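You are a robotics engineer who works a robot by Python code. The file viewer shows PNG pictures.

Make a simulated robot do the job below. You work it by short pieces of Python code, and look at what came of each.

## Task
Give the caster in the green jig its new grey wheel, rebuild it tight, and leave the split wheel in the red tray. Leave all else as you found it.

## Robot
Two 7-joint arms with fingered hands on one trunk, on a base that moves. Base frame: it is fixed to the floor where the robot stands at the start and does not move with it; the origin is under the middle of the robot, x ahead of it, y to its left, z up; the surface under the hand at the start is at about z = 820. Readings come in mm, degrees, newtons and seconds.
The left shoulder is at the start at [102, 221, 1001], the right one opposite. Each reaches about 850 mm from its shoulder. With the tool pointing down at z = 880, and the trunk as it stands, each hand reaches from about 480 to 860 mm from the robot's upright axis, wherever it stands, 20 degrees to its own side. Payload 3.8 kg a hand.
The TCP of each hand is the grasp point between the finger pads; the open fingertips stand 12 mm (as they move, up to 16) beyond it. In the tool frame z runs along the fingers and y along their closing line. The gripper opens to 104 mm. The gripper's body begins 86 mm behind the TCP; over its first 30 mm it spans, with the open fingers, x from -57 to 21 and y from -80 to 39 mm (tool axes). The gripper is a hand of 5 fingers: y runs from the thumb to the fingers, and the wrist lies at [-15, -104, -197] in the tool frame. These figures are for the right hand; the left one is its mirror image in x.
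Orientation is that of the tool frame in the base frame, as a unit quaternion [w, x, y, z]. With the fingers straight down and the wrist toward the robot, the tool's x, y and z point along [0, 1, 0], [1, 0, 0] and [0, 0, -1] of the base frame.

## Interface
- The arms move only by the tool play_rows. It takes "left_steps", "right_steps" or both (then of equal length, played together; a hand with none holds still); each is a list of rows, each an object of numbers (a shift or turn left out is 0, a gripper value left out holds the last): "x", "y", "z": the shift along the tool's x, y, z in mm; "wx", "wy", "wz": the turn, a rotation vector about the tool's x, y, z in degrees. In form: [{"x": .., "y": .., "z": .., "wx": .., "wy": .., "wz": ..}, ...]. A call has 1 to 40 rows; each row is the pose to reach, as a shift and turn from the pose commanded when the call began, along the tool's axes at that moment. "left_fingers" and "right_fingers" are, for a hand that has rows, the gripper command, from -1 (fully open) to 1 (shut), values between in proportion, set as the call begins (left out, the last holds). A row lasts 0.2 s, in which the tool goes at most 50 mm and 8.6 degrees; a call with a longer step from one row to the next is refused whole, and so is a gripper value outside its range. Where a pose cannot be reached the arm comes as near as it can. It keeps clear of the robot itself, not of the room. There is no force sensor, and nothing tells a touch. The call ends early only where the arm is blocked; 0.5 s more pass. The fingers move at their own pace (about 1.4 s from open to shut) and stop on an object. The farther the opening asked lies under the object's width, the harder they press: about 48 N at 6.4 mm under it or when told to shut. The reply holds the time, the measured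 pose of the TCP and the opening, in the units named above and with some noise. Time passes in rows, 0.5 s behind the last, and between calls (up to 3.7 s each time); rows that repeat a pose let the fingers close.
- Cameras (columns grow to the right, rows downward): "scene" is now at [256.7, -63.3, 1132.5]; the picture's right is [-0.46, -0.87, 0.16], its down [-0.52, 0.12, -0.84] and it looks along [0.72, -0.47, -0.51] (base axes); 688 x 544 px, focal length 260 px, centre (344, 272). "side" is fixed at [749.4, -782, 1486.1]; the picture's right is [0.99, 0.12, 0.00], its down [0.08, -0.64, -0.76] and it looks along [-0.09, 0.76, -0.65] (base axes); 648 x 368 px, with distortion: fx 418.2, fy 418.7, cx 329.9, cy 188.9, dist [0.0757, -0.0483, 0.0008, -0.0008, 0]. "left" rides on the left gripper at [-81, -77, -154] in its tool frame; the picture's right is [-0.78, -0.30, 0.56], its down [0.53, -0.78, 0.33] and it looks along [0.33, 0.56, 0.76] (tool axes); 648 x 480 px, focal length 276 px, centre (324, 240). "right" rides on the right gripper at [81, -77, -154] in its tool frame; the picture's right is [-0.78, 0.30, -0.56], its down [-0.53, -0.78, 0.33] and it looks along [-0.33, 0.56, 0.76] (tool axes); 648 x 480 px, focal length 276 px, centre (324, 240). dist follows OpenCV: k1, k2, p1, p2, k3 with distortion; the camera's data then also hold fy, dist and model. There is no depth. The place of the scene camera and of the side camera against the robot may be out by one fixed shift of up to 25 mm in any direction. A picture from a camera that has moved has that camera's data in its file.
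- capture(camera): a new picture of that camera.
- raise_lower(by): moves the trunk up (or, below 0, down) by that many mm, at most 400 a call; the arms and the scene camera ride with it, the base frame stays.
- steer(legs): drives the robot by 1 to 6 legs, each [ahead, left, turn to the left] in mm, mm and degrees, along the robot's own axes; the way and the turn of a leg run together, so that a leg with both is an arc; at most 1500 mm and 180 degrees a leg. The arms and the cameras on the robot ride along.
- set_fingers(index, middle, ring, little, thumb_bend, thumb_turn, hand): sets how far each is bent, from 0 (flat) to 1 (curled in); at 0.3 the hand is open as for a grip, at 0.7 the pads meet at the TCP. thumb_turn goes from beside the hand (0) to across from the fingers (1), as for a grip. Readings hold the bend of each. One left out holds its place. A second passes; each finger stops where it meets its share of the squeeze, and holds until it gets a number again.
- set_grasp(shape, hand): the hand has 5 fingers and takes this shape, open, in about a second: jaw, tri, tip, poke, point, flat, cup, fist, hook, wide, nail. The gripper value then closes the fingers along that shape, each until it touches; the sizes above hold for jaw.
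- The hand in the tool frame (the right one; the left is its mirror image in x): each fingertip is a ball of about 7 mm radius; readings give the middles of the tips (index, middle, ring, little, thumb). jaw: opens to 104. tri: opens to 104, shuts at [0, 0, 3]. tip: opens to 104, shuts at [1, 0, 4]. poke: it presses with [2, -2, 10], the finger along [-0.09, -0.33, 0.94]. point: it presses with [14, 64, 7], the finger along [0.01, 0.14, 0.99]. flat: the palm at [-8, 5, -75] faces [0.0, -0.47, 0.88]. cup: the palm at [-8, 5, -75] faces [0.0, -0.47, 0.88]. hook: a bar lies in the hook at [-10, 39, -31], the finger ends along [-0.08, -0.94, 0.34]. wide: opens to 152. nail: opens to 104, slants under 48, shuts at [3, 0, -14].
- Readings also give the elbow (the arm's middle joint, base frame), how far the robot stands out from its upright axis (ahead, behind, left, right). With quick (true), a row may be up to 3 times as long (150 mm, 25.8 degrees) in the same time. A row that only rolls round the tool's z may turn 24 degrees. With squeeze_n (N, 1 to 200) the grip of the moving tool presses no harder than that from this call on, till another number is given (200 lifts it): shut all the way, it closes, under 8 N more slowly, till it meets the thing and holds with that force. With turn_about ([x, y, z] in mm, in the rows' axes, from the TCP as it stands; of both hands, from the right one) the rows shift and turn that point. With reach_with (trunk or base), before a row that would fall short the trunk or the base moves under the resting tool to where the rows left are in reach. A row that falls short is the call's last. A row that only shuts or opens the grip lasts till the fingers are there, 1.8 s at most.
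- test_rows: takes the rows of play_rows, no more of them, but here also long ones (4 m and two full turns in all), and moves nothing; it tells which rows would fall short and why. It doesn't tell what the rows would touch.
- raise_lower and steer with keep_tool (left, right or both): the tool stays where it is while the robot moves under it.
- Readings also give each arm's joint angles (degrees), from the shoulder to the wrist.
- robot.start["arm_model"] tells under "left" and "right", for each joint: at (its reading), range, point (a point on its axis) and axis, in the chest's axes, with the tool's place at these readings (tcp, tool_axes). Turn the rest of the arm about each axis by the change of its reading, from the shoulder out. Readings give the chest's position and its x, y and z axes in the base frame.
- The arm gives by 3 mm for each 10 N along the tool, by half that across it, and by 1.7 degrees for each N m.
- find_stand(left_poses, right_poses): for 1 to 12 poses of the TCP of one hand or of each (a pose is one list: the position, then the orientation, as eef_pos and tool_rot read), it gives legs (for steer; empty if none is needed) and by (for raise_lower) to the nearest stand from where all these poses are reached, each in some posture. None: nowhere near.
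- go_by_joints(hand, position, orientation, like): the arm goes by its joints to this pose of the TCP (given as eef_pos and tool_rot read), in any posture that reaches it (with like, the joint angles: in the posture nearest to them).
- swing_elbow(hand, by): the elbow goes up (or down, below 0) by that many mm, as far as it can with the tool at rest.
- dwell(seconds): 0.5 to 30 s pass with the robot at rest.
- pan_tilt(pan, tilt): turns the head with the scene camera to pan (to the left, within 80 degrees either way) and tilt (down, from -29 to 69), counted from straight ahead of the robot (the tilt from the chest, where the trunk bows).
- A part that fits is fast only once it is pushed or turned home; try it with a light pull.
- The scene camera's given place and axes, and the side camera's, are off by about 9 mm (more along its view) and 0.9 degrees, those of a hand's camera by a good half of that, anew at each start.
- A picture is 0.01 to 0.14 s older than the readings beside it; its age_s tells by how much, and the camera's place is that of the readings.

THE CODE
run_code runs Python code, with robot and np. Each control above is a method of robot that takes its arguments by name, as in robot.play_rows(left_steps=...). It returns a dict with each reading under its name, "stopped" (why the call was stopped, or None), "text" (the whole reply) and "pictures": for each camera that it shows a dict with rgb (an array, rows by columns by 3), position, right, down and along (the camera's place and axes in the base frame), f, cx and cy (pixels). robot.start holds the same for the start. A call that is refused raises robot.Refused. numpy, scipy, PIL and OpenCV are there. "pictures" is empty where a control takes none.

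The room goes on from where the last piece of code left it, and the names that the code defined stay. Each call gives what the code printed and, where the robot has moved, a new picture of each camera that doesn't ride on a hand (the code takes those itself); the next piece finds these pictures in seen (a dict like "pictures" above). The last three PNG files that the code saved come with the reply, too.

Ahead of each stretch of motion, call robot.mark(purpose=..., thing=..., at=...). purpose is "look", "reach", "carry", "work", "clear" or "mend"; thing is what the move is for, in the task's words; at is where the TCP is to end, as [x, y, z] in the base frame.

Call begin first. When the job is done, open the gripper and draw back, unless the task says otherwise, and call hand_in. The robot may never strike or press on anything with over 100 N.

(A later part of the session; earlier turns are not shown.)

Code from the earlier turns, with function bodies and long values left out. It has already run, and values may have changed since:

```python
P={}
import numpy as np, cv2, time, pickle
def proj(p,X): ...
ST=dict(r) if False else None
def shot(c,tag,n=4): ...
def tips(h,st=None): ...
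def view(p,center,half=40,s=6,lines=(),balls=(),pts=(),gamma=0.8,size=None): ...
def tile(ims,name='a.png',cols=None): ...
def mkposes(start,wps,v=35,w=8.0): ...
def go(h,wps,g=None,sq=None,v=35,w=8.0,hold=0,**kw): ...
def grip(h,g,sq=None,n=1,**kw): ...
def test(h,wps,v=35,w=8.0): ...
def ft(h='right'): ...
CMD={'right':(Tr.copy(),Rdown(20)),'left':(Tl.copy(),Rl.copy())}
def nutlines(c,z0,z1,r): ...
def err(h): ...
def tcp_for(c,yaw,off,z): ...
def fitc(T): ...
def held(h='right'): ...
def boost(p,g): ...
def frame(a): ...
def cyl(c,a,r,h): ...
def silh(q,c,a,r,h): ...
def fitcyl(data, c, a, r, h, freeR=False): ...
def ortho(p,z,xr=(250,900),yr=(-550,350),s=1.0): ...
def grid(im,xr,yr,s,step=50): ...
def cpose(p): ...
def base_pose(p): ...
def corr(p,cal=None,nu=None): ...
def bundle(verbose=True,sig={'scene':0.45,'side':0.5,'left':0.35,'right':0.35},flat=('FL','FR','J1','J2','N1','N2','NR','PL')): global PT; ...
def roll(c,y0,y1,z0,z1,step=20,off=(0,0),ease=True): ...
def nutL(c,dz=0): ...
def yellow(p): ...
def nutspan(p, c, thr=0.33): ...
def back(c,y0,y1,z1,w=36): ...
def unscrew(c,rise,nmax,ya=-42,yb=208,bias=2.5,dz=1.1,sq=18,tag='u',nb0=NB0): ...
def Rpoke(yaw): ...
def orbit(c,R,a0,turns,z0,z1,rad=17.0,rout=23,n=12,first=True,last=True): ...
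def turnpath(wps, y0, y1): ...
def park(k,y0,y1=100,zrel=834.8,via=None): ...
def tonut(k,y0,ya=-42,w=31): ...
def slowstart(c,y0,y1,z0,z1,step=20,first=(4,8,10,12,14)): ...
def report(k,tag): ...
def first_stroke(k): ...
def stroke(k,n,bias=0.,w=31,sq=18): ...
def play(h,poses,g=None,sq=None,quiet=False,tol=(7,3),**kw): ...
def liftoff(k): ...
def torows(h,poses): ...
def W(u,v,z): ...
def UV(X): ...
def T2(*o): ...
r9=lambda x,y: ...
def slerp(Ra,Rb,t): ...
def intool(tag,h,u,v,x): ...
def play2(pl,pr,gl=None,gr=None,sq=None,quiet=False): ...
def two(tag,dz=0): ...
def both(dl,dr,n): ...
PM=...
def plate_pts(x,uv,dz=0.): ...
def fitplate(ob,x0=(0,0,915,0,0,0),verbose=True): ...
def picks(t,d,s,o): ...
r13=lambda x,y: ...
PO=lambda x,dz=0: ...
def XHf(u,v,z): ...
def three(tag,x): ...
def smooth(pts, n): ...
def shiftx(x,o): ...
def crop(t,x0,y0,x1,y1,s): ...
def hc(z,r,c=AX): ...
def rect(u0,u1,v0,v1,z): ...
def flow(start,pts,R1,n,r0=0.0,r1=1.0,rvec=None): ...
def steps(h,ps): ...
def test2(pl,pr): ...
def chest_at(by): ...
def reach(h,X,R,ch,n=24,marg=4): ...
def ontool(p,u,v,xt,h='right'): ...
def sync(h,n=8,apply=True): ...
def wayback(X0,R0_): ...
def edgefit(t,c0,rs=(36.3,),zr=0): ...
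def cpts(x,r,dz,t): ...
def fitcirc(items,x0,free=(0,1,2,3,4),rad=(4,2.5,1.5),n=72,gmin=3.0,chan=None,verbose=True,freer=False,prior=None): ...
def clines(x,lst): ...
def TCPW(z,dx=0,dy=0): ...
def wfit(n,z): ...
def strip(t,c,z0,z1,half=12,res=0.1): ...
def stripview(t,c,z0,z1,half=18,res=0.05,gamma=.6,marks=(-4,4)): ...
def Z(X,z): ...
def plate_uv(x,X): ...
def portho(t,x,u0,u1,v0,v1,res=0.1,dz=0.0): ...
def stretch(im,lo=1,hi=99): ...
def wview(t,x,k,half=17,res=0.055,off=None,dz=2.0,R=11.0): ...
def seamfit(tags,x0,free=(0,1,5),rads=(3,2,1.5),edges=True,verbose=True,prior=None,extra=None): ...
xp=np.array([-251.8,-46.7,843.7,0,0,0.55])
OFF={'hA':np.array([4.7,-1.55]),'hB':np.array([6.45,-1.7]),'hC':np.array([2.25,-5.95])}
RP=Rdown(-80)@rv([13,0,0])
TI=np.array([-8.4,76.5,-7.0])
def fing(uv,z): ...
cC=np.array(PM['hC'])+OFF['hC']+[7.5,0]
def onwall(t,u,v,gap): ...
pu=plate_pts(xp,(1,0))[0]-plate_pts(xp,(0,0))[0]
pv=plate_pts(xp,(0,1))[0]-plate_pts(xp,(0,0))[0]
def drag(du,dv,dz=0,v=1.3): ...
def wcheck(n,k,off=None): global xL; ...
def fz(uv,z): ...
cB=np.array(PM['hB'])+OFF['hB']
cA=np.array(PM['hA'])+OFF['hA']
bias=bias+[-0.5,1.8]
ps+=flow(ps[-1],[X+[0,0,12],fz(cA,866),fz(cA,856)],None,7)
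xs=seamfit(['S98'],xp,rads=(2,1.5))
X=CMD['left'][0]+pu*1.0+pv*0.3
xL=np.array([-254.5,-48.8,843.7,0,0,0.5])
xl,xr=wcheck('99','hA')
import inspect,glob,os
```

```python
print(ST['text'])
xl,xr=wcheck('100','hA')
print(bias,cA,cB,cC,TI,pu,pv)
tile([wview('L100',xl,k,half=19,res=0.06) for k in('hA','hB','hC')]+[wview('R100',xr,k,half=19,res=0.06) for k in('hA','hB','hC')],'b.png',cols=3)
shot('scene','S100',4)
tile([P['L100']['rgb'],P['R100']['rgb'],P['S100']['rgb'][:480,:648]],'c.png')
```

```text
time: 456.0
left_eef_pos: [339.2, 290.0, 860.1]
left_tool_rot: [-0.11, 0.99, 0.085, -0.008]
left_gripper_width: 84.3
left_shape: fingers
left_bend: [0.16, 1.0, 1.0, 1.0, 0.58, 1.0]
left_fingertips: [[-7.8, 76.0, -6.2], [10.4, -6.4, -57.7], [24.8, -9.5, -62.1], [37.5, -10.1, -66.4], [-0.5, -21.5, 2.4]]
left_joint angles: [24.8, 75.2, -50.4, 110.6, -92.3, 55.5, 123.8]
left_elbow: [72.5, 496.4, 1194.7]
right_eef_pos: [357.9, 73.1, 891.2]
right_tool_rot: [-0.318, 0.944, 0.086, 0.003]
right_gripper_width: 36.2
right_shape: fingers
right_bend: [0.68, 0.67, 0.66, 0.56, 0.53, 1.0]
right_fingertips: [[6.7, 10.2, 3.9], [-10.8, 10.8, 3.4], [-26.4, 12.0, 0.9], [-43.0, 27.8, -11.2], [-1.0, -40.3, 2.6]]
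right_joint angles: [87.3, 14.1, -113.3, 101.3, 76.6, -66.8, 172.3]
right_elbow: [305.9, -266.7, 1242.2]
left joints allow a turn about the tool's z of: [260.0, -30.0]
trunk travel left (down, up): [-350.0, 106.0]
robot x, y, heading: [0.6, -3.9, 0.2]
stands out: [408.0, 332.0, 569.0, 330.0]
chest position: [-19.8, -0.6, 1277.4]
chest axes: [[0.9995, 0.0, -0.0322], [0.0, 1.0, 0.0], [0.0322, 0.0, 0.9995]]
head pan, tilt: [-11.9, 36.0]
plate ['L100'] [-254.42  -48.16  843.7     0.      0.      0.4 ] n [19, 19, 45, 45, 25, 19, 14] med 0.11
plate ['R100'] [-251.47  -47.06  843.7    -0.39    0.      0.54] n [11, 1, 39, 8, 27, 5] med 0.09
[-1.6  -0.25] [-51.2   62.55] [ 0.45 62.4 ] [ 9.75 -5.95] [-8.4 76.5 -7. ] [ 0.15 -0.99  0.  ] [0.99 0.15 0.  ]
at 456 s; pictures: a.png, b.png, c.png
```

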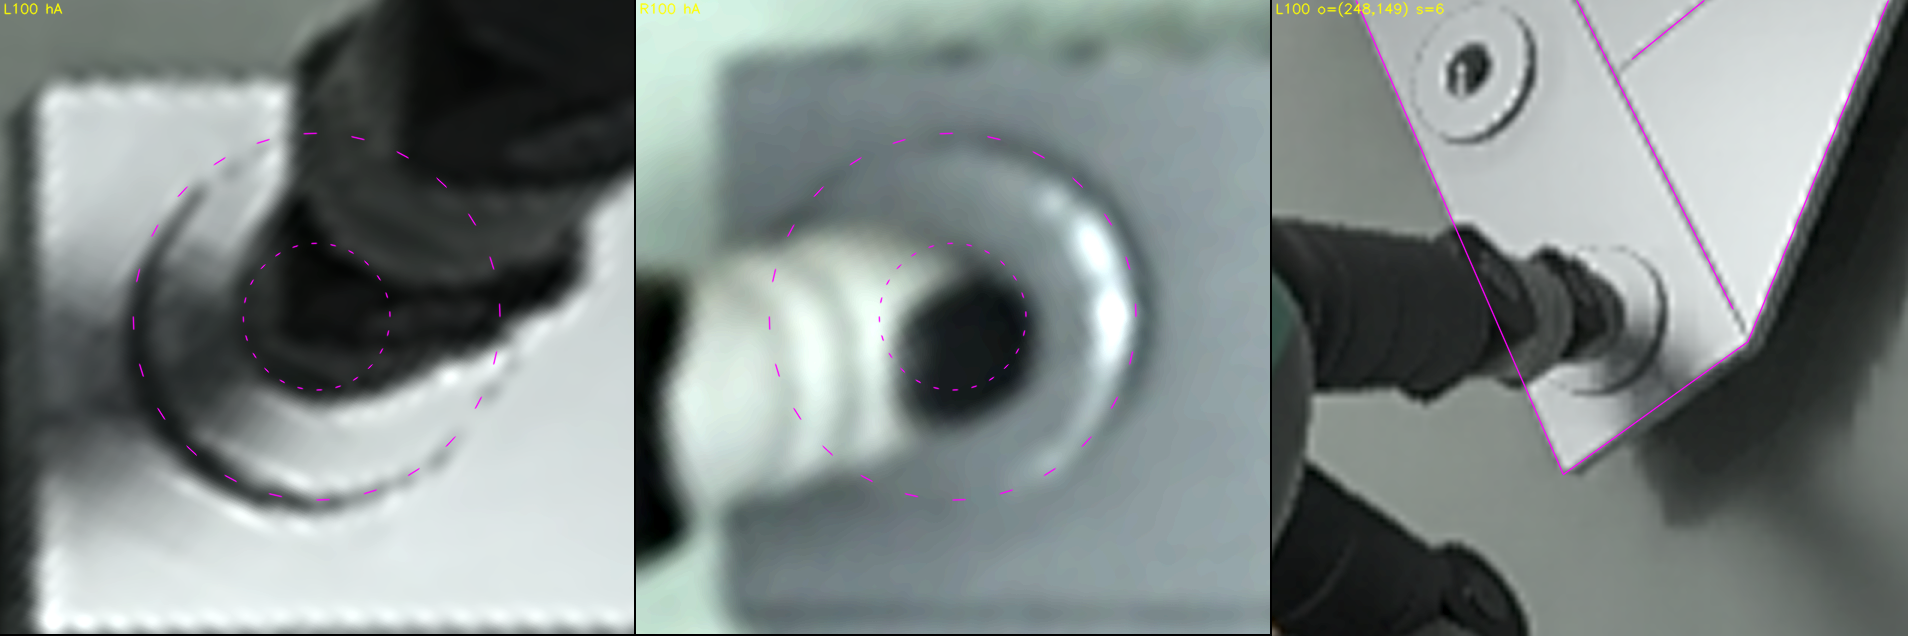

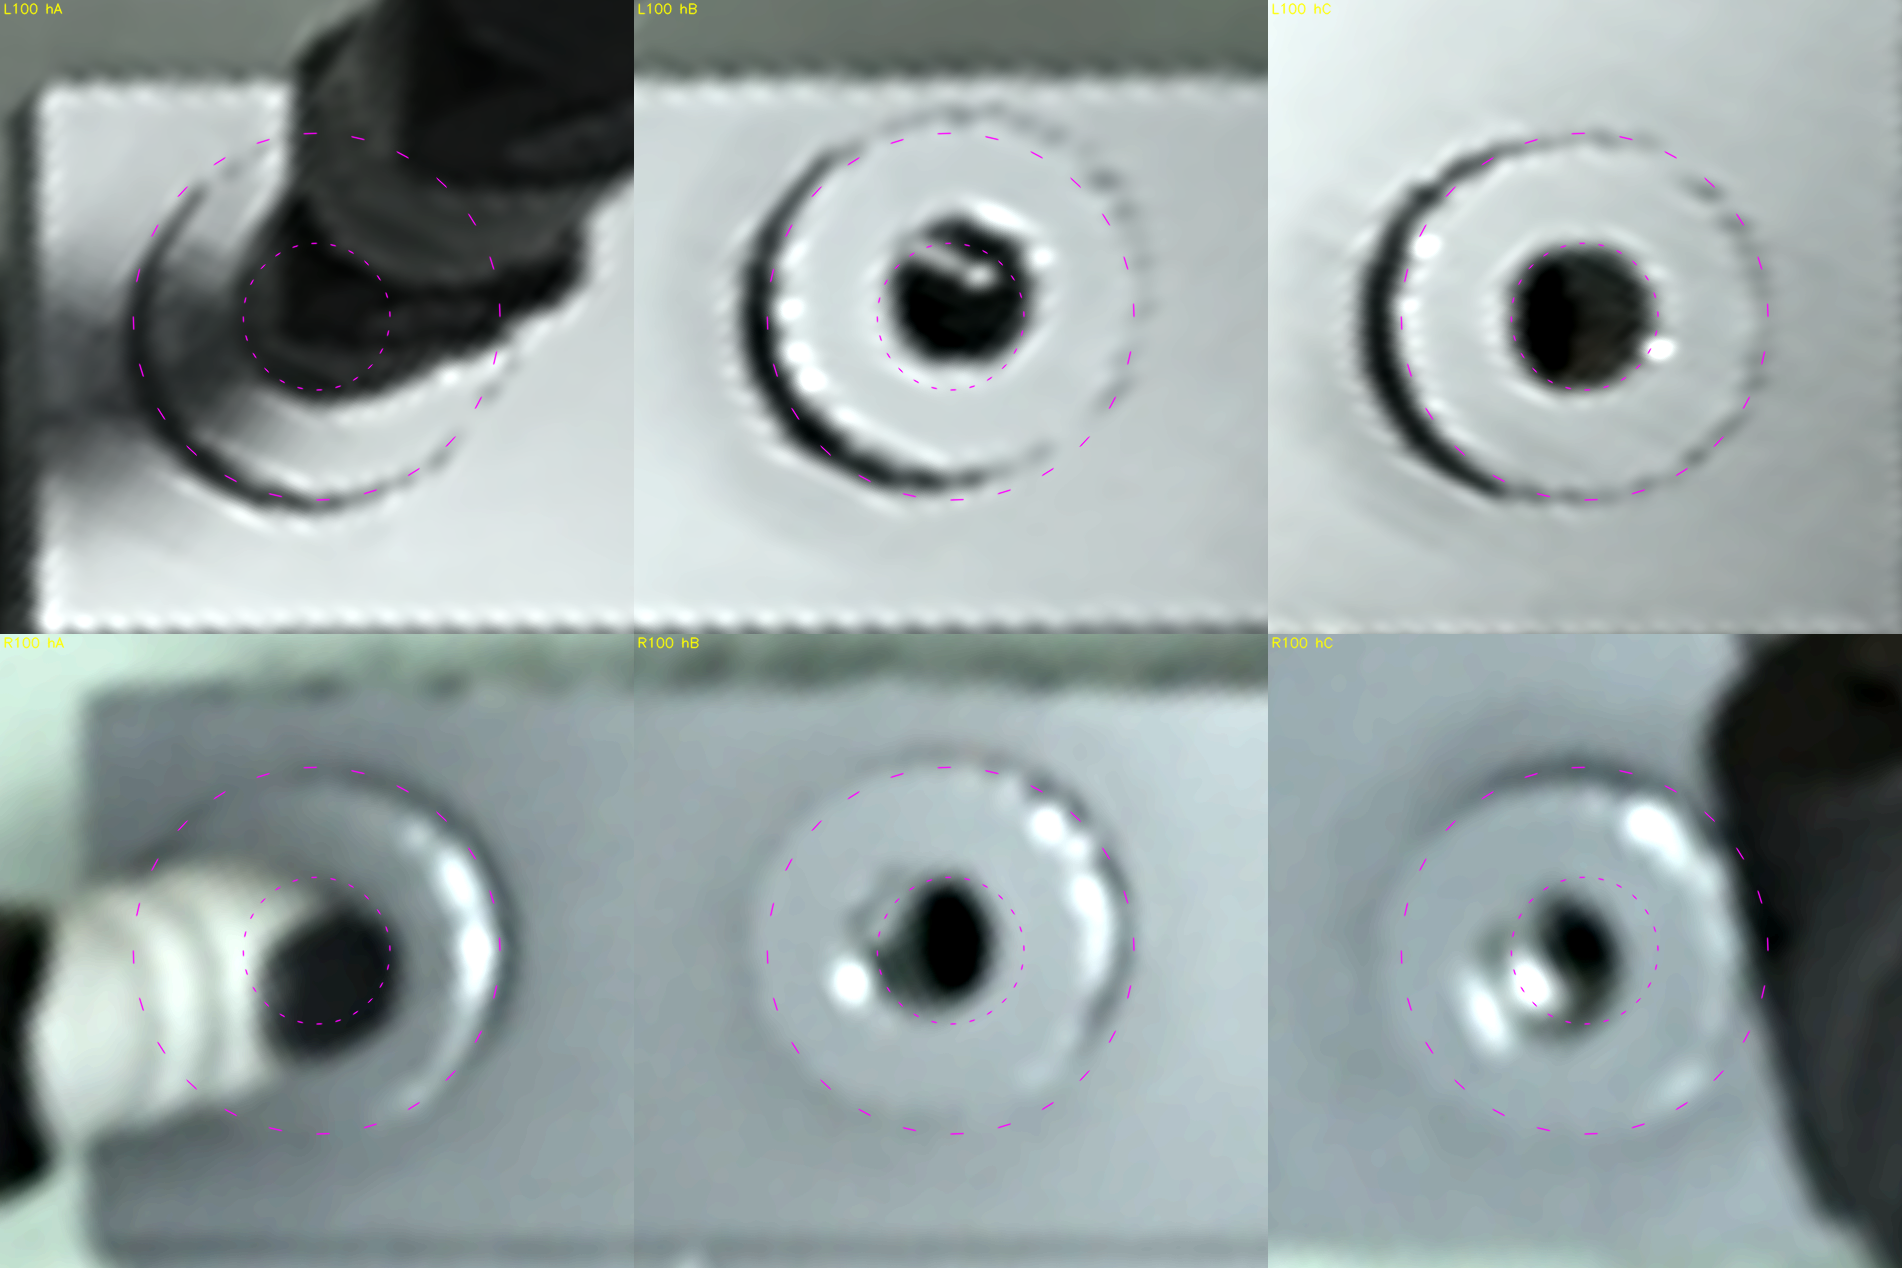

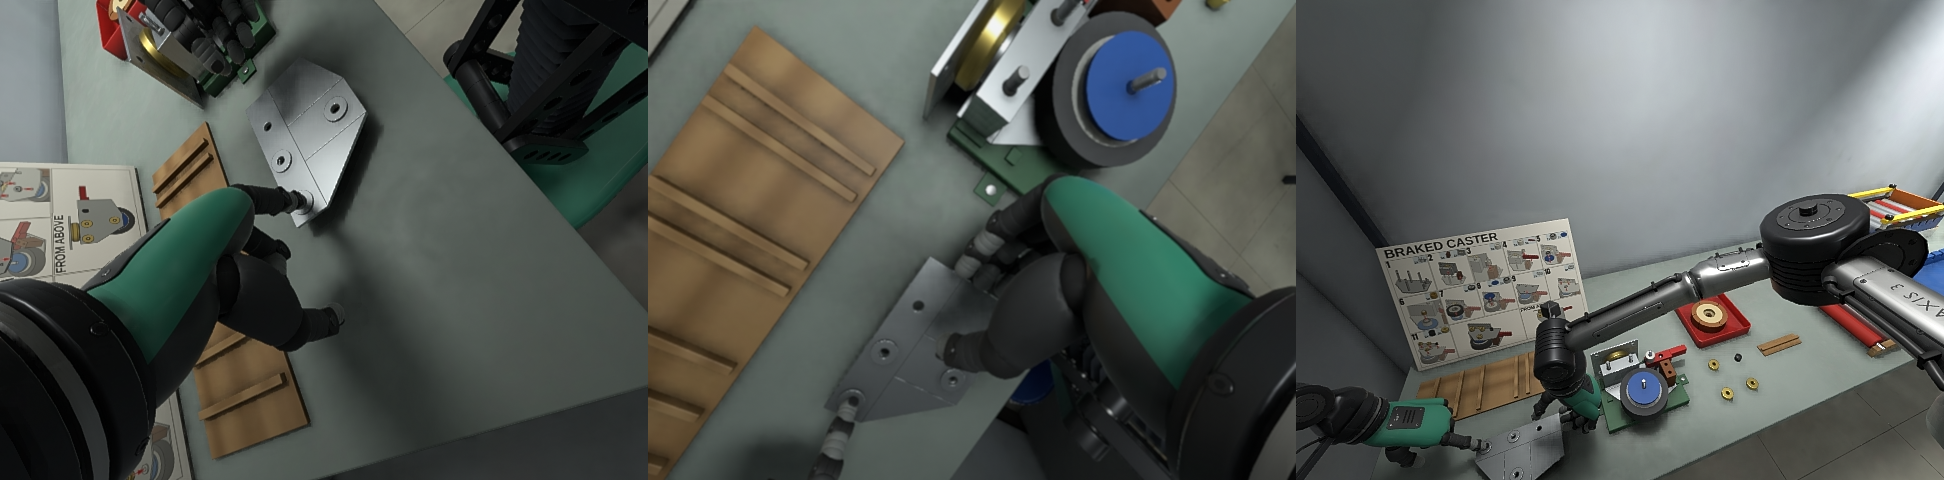

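```python
print(CMD['left'][0], plate_uv(xp,CMD['left'][0]+RP@TI)-bias)
X=CMD['left'][0]
cB=np.array([-6.0,65.0])
tg=fz(cB,861.3+10.39)
print(tg, fz(cB,861.3))
```

```text
[339.58 290.46 861.3 ] [-55.4   63.85]
[348.28 241.82 882.08] [348.28 241.82 871.69]
at 456 s; pictures: none, as the robot has not moved
```

```python
X=CMD['left'][0];tg=fz(cB,850.91)
robot.mark(purpose='mend',thing='washer on the side plate',at=tg.round(1).tolist())
ps=[(X+[0,0,1.5],RP),(X+[0,0,4],RP)]
ps+=[(p,RP) for p in smooth([X+[0,0,4],X+[0,0,10],tg+[0,0,10],tg+[0,0,4]],6)]
ps+=[(tg+[0,0,3],RP)]
play('left',ps)
xl,xr=wcheck('101','hB')
tile([wview('L101',xl,k,half=19,res=0.06) for k in('hA','hB','hC')]+[wview('R101',xr,k,half=19,res=0.06) for k in('hA','hB','hD')],'b.png',cols=3)
print(ST['left_fingertips'][0],plate_uv(xp,tips('left')[0]),tips('left')[0][2])
```

```text
left t 458.4 pos [348.3 242.7 863.6] yaw -80.5 err [ 0.02  0.88 -0.7 ] [-0.07 -0.19 -0.32] w 86.2 
plate ['L101'] [-254.73  -47.5   843.7     0.      0.      0.37] n [19, 19, 47, 48, 25, 20, 14] med 0.14
plate ['R101'] [-251.22  -47.27  843.7    -0.35    0.      0.94] n [12, 3, 29, 8, 25, 6] med 0.20
[-8.9, 78.7, -7.2] [-6.29 64.04] 853.0294797572227
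at 458 s; pictures: scene, side, a.png, b.png
```

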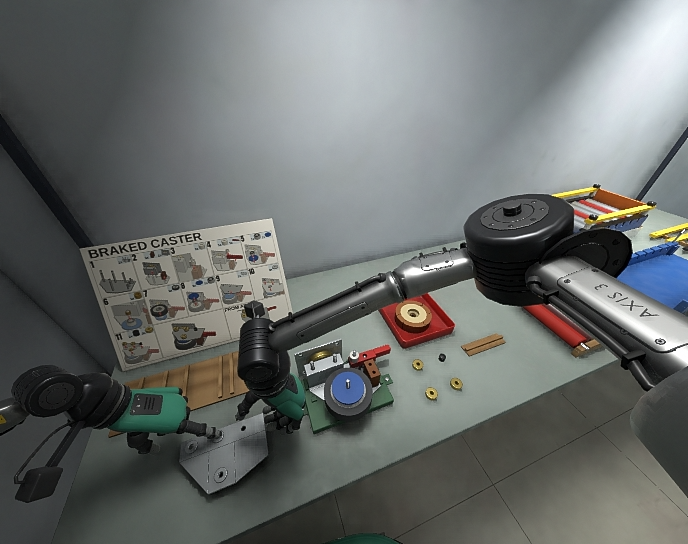

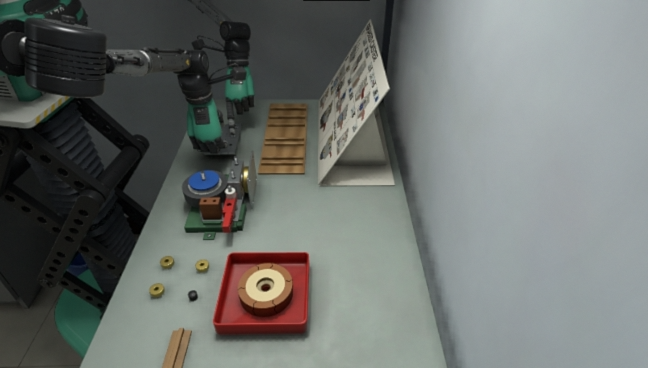

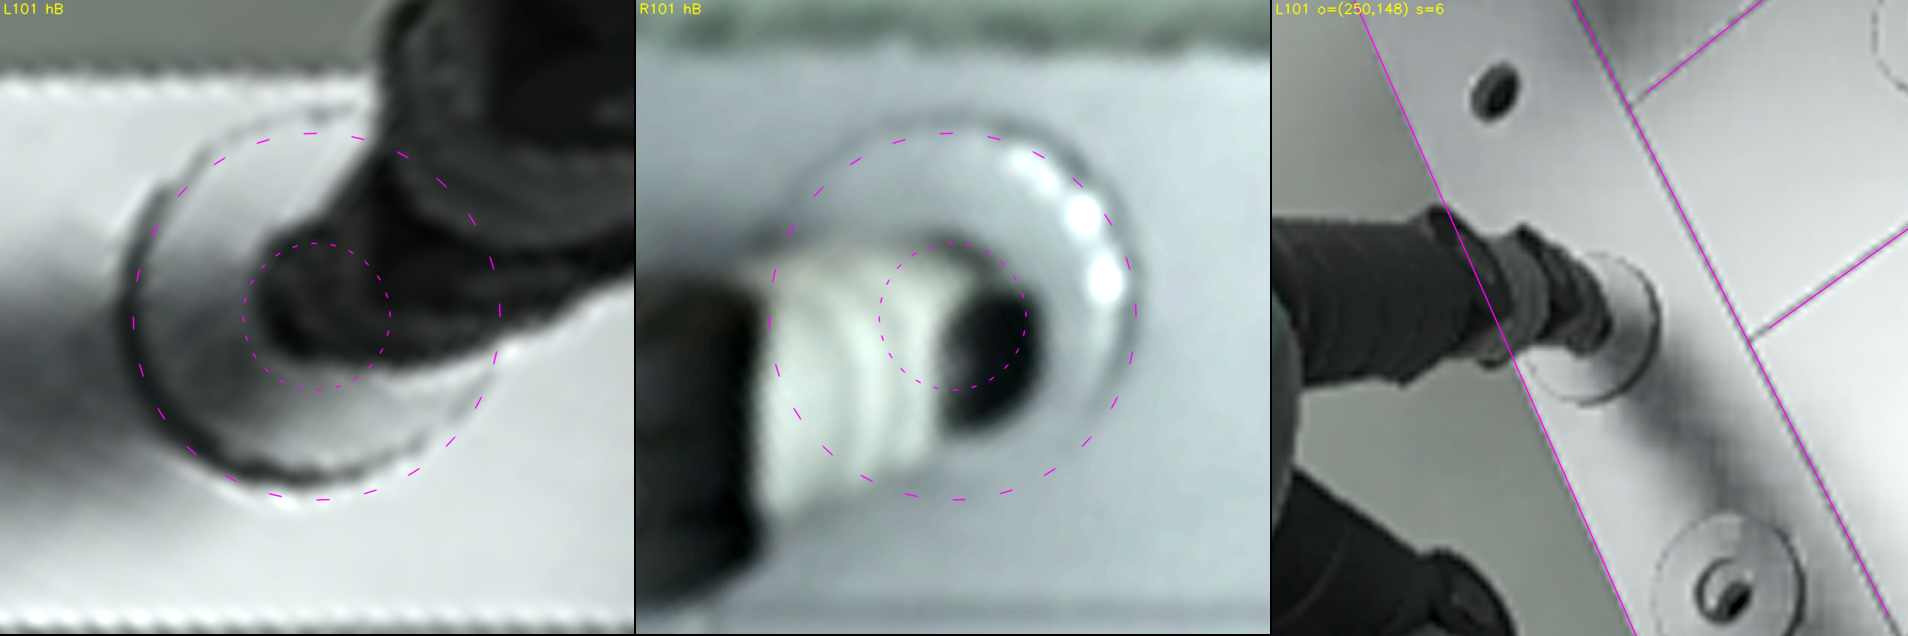

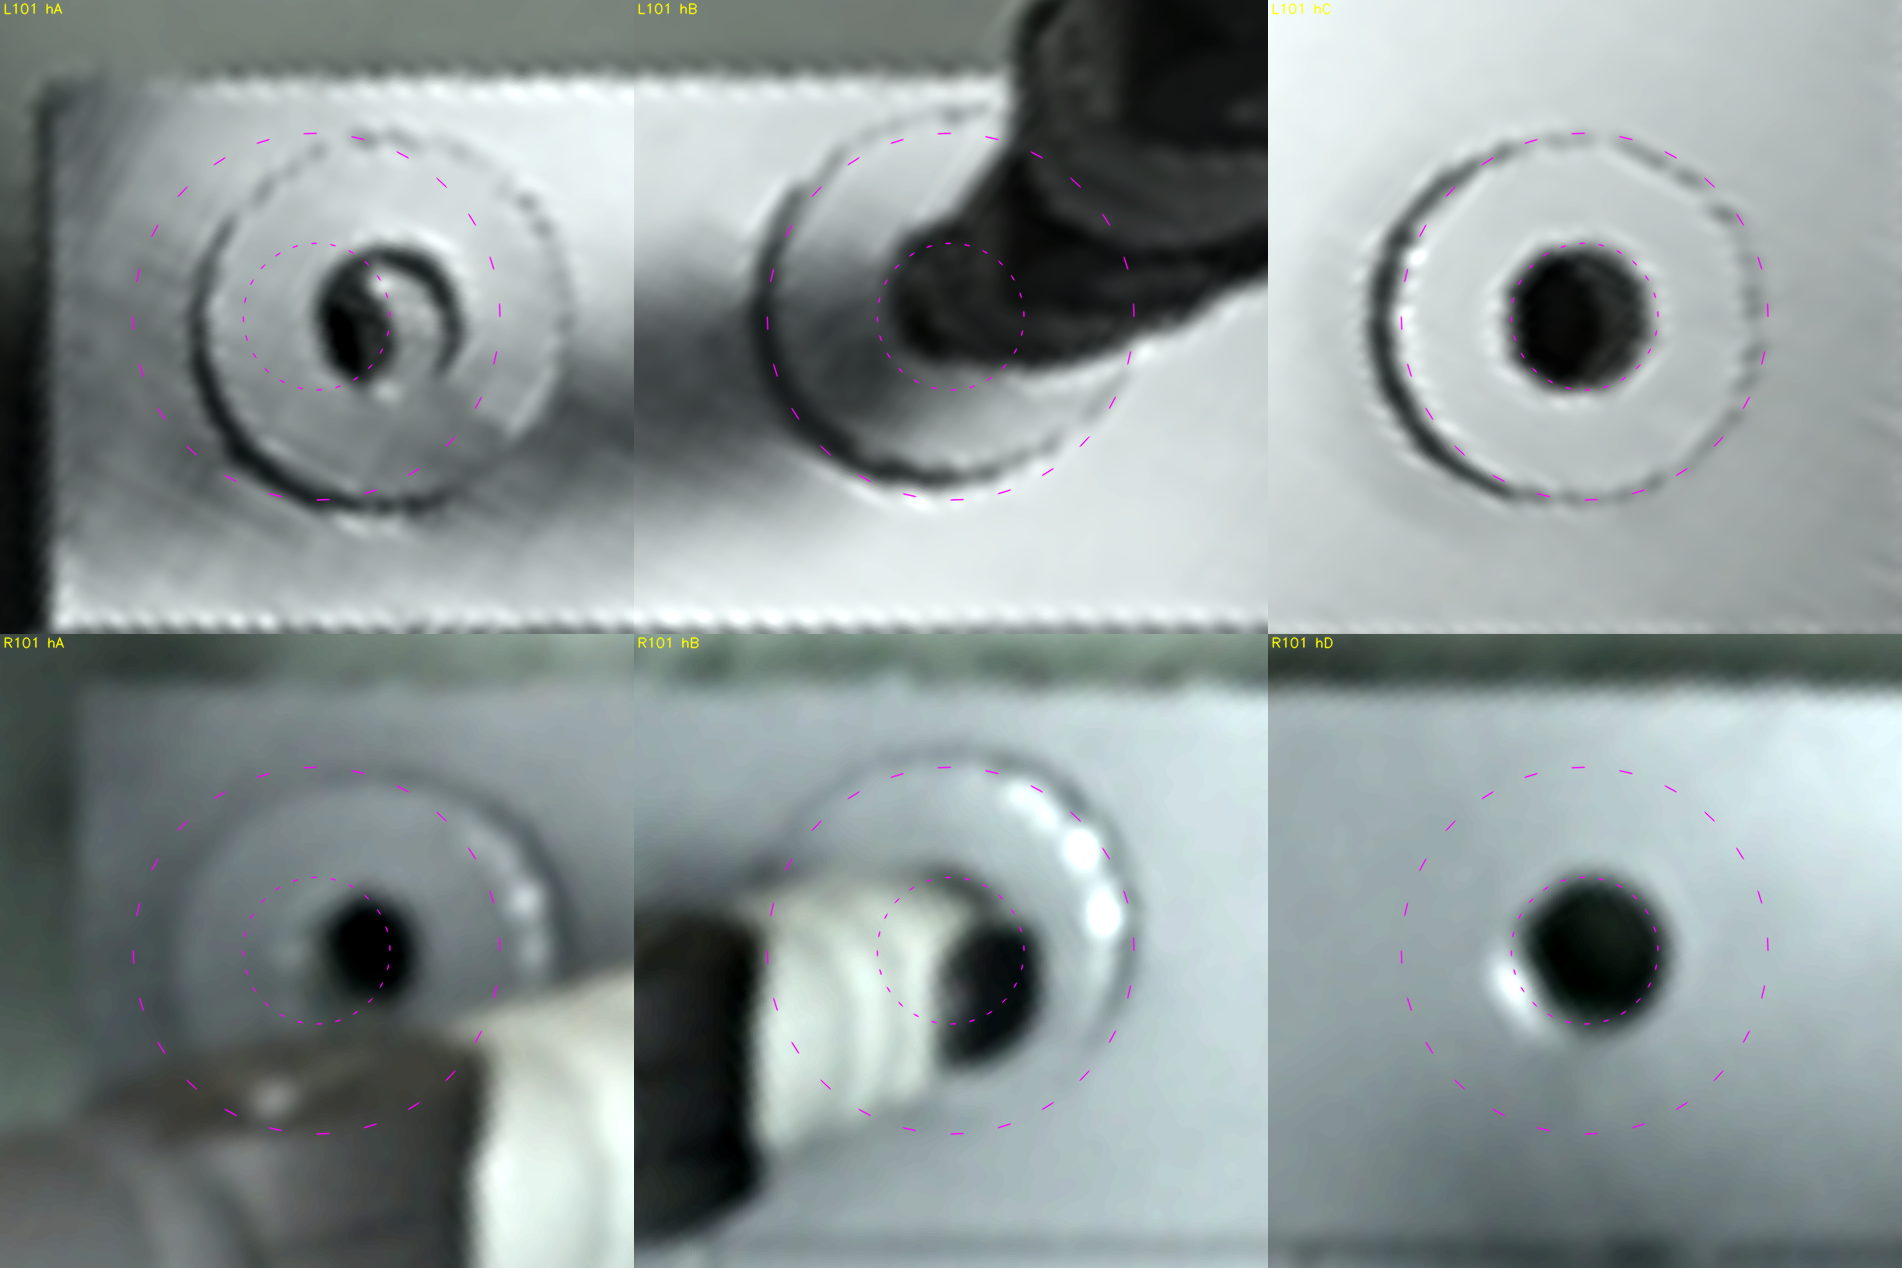

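```python
for n in('100','101'):
    a=seamfit(['R'+n],xp,rads=(2.5,1.5),free=(0,1,2,3,4,5),prior=(xp,[2,2,2,3,3,2]))
    b=seamfit(['L'+n],xL,rads=(2.5,1.5),free=(0,1,2,3,4,5),prior=(xL,[2,2,2,3,3,2]))
    for k in('FL','FR','N1'):print(n,k,plate_pts(a,PM[k])[0],plate_pts(b,PM[k])[0])
# compare R100 / R101 directly (right hand has not moved)
c=proj(corr(P['R100']),plate_pts(xp,PM['FL'])[0])
tile([view(P['R100'],c,30,10,lines=[PO(xp)]),view(P['R101'],c,30,10,lines=[PO(xp)]),view(P['R99'],c,30,10,lines=[PO(xp)])],'a.png')
```

```text
plate ['R100'] [-250.48  -46.57  844.95   -0.31    0.08    0.44] n [14, 1, 41, 8, 27, 5] med 0.08
plate ['L100'] [-254.8   -48.23  844.02   -0.04   -0.17    0.42] n [19, 19, 45, 45, 25, 19, 14] med 0.10
100 FL [358.28 229.46 844.62] [356.04 233.47 843.74]
100 FR [381.18  79.8  844.41] [378.9   83.81 844.2 ]
100 N1 [274.95 122.12 845.02] [272.69 126.16 844.1 ]
plate ['R101'] [-249.95  -46.53  845.32   -0.24    0.43    0.53] n [14, 3, 30, 8, 24, 6] med 0.09
plate ['L101'] [-255.02  -47.65  844.4    -0.19    0.47    0.48] n [19, 19, 47, 47, 25, 20, 14] med 0.10
101 FL [358.26 229.05 845.53] [356.5  233.85 844.73]
101 FR [381.41  79.44 844.39] [379.51  84.21 843.48]
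101 N1 [275.12 121.58 845.23] [273.25 126.44 844.28]
at 458 s; pictures: a.png
```

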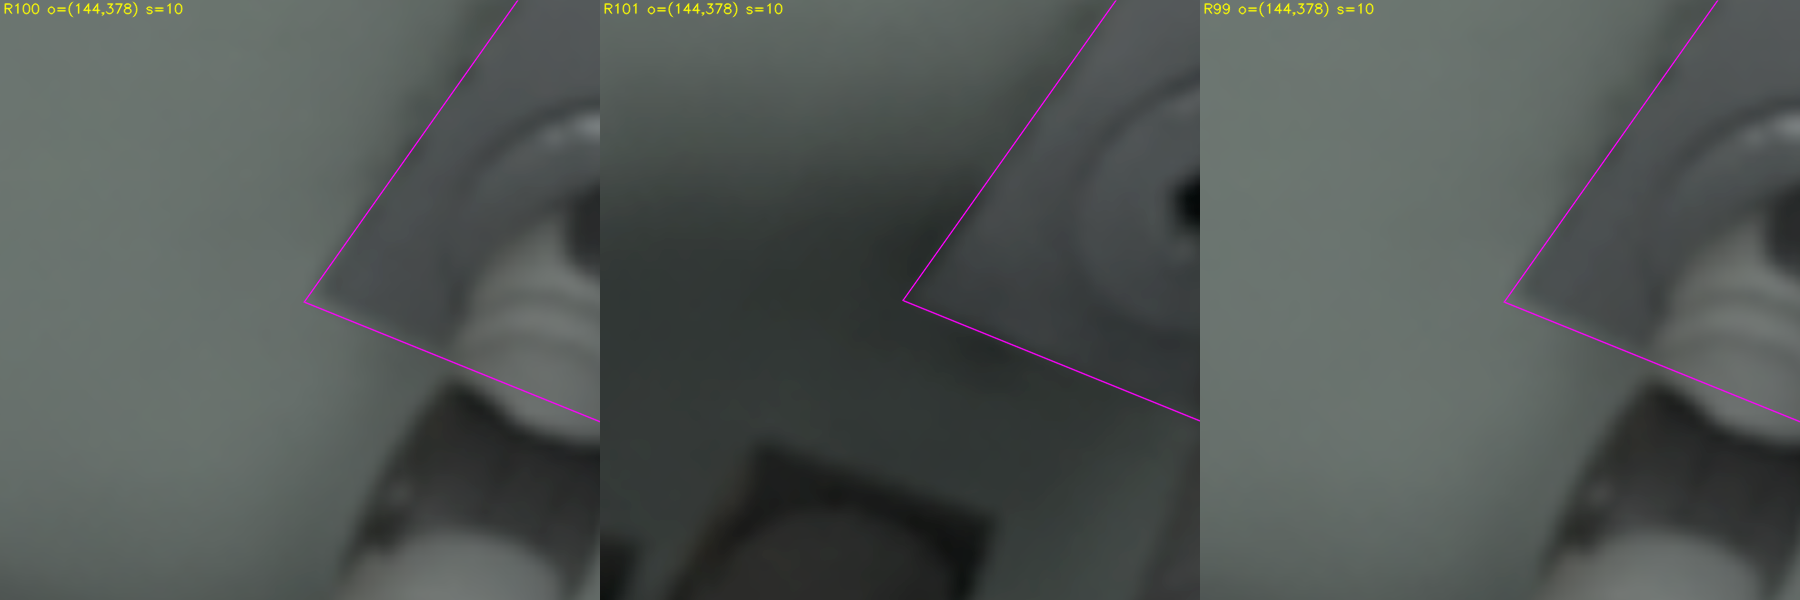

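```python
X=CMD['left'][0]
X1=X-0.8*pu+0.2*pv+[0,0,-1.3];X2=X1+[0,0,-1.2]
play('left',[(X1,RP),(X2,RP),(X2-0.6*pv,RP),(X2-1.2*pv,RP)])
xl,xr=wcheck('102','hB')
print(ST['left_fingertips'][0],plate_uv(xp,tips('left')[0]),tips('left')[0][2])
```

```text
left t 459.6 pos [345.7 241.9 861.2] yaw -80.5 err [-1.47 -0.56 -0.6 ] [-0.07 -0.19 -0.32] w 86.2 
plate ['L102'] [-253.97  -49.1   843.7     0.      0.      0.45] n [19, 19, 47, 45, 24, 20, 14] med 0.20
plate ['R102'] [-251.16  -47.39  843.7    -0.49    0.      1.02] n [14, 2, 28, 8, 23, 5] med 0.22
[-8.9, 78.7, -7.2] [-5.9  61.35] 850.6294797572227
at 460 s; pictures: scene, side, a.png
```

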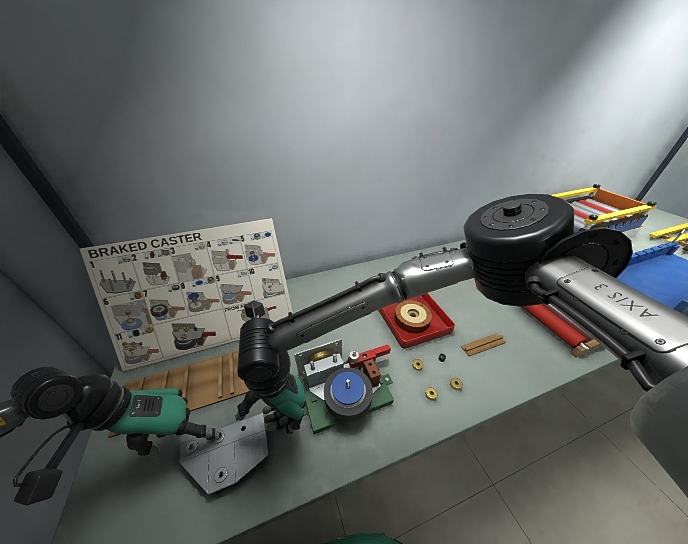

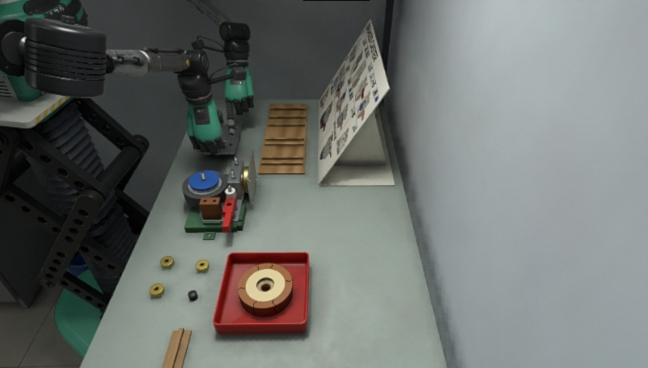

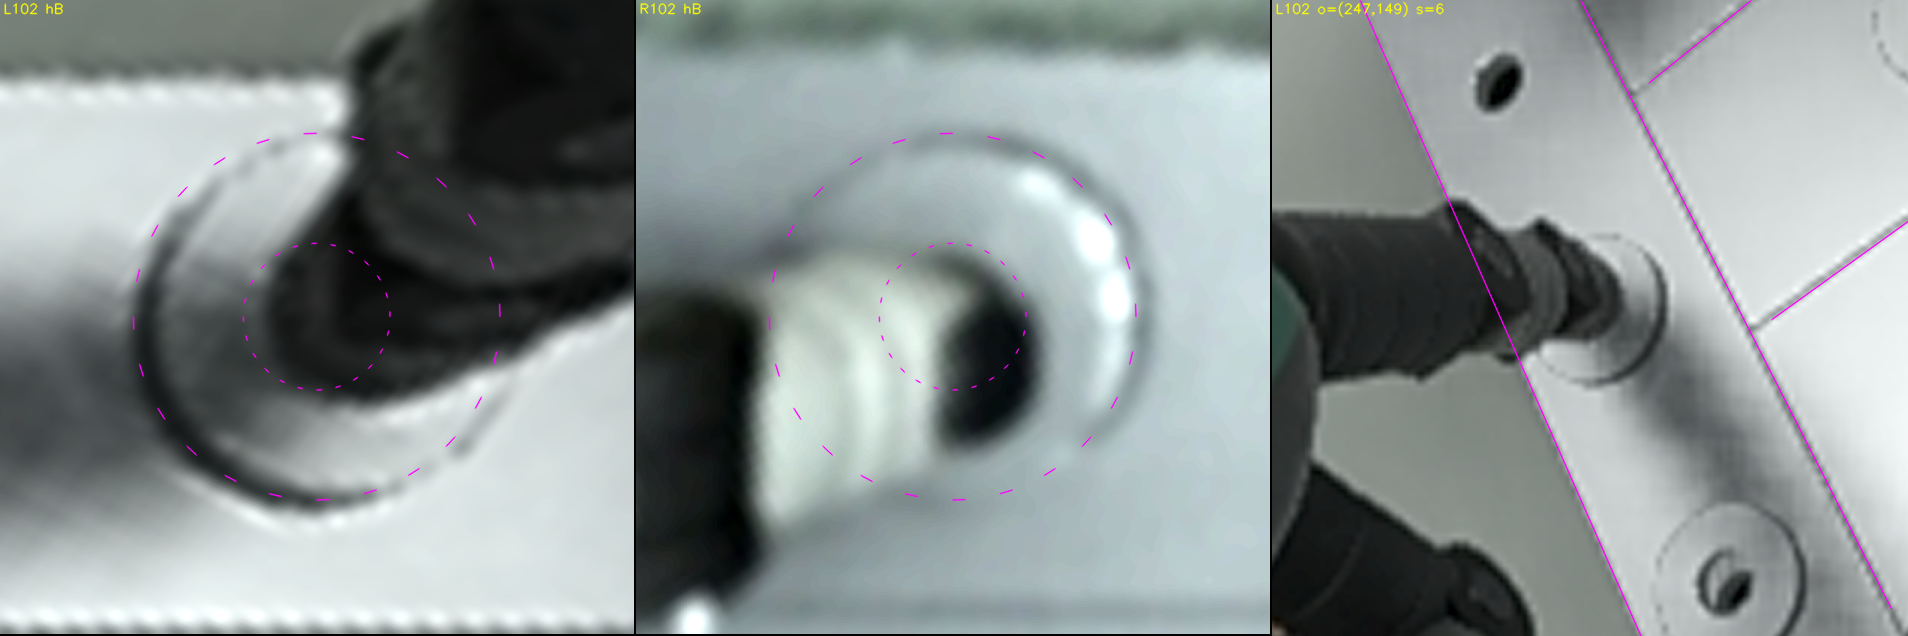

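```python
drag(-1.4,0,0,v=0.7)
xl,xr=wcheck('103','hB')
```

```text
left t 460.3 pos [346.1 243.6 861. ] yaw -80.5 err [-0.86 -0.24 -0.8 ] [-0.08 -0.07 -0.31] w 86.2 
tip [-8.9, 78.7, -7.2] 0.16 [-7.52 62.  ] 850.4339384325167
plate ['L103'] [-254.39  -48.07  843.7     0.      0.      0.43] n [19, 19, 47, 45, 23, 20, 14] med 0.11
plate ['R103'] [-251.32  -47.36  843.7    -0.64    0.      0.88] n [13, 2, 29, 8, 24, 5] med 0.17
at 460 s; pictures: scene, side, a.png
```

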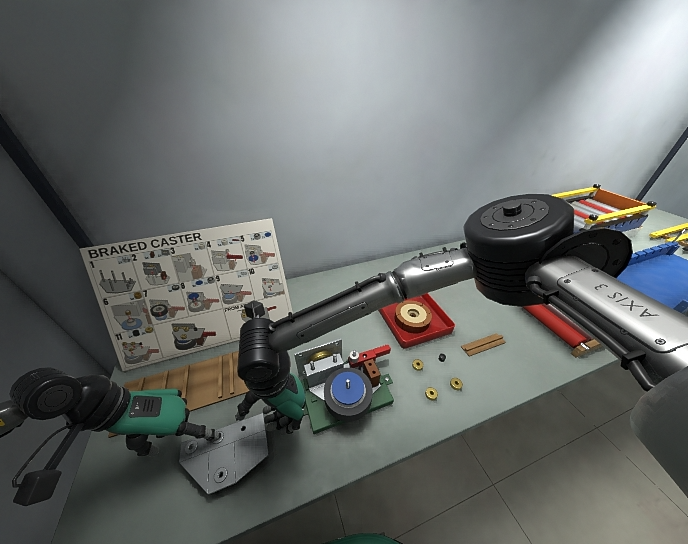

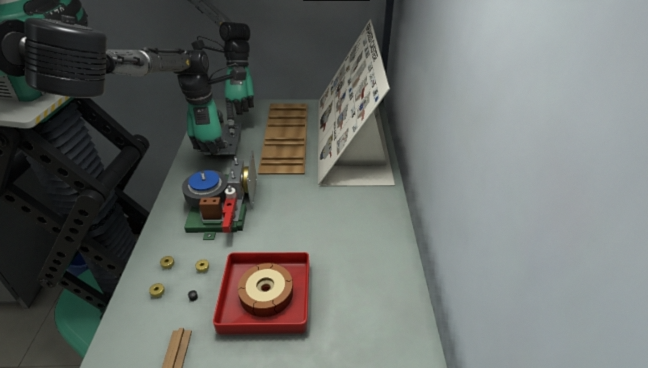

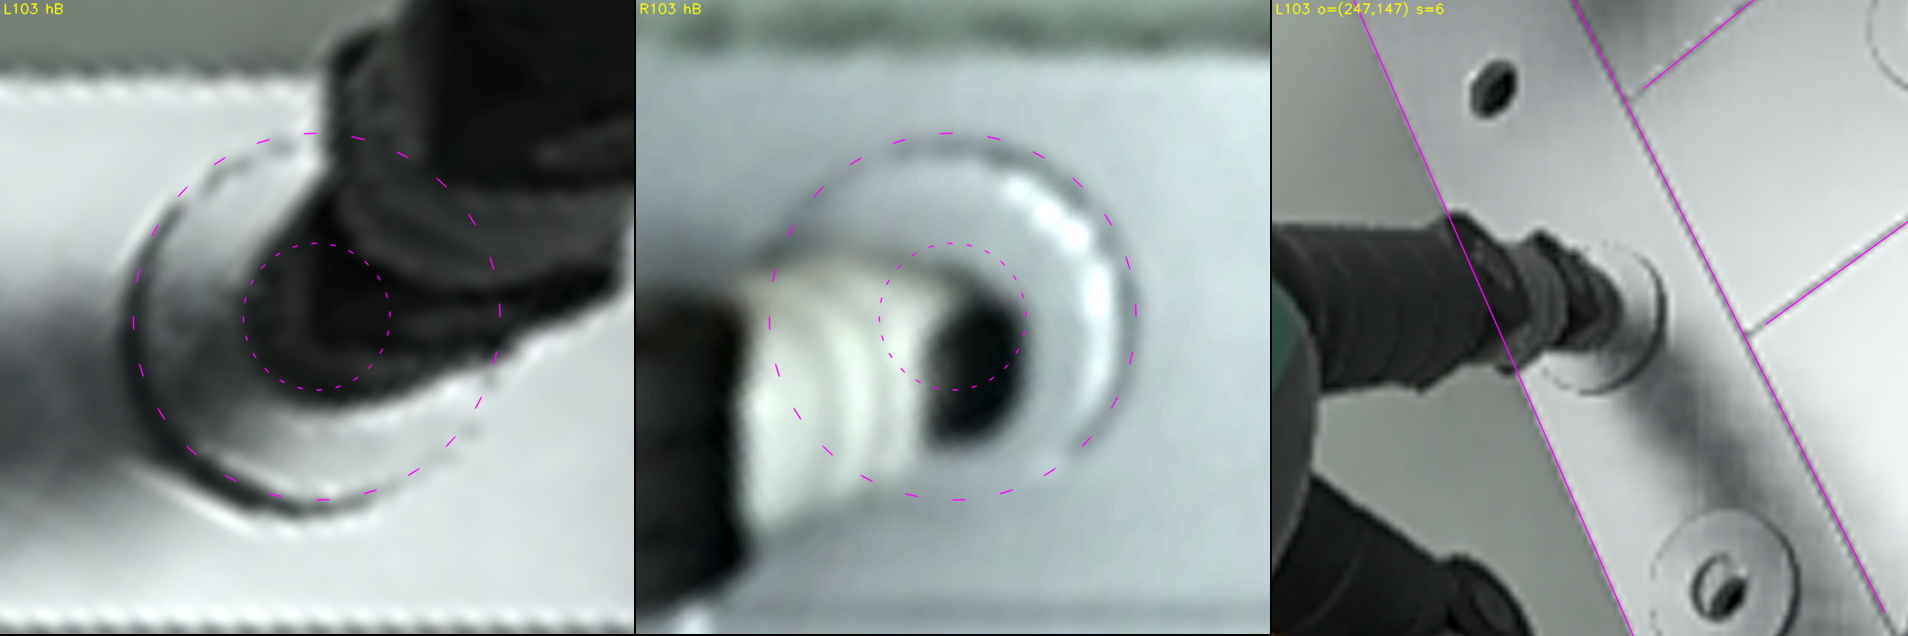

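```python
X=CMD['left'][0]
cur=plate_uv(xp,X+RP@TI);print('cmd ball',cur,'bias now',cur-np.array([-6.0,63.6]))
bias=cur-np.array([-6.0,63.6])+np.array([0.2,0.3])
cA=np.array([-52.1,63.8]);tg=fz(cA,850.91+0.6)
robot.mark(purpose='mend',thing='washer on the side plate',at=tg.round(1).tolist())
ps=[(X+[0,0,d],RP) for d in(1.2,3,5.5,8.5)]
ps+=[(p,RP) for p in smooth([X+[0,0,8.5],X+[0,0,13],tg+[0,0,13],tg+[0,0,5]],6)]
ps+=[(tg+[0,0,3],RP),(tg+[0,0,2],RP)]
play('left',ps)
xl,xr=wcheck('104','hA')
tile([wview('L104',xl,k,half=19,res=0.06) for k in('hA','hB','hC')]+[wview('R104',xr,k,half=19,res=0.06) for k in('hA','hB','hC')],'b.png',cols=3)
print(ST['left_fingertips'][0],plate_uv(xp,tips('left')[0]),tips('left')[0][2])
```

```text
cmd ball [-9.8  63.75] bias now [-3.8   0.15]
left t 463.1 pos [341.6 290.4 863.7] yaw -80.5 err [ 1.18  1.12 -0.2 ] [-0.07 -0.19 -0.32] w 86.2 
plate ['L104'] [-255.09  -47.32  843.7     0.      0.      0.38] n [19, 19, 47, 45, 25, 20, 14] med 0.11
plate ['R104'] [-251.49  -47.14  843.7    -0.35    0.      0.74] n [10, 2, 40, 8, 27, 8] med 0.11
[-8.9, 78.7, -7.2] [-54.45  64.73] 853.1294797572227
at 463 s; pictures: scene, side, a.png, b.png
```

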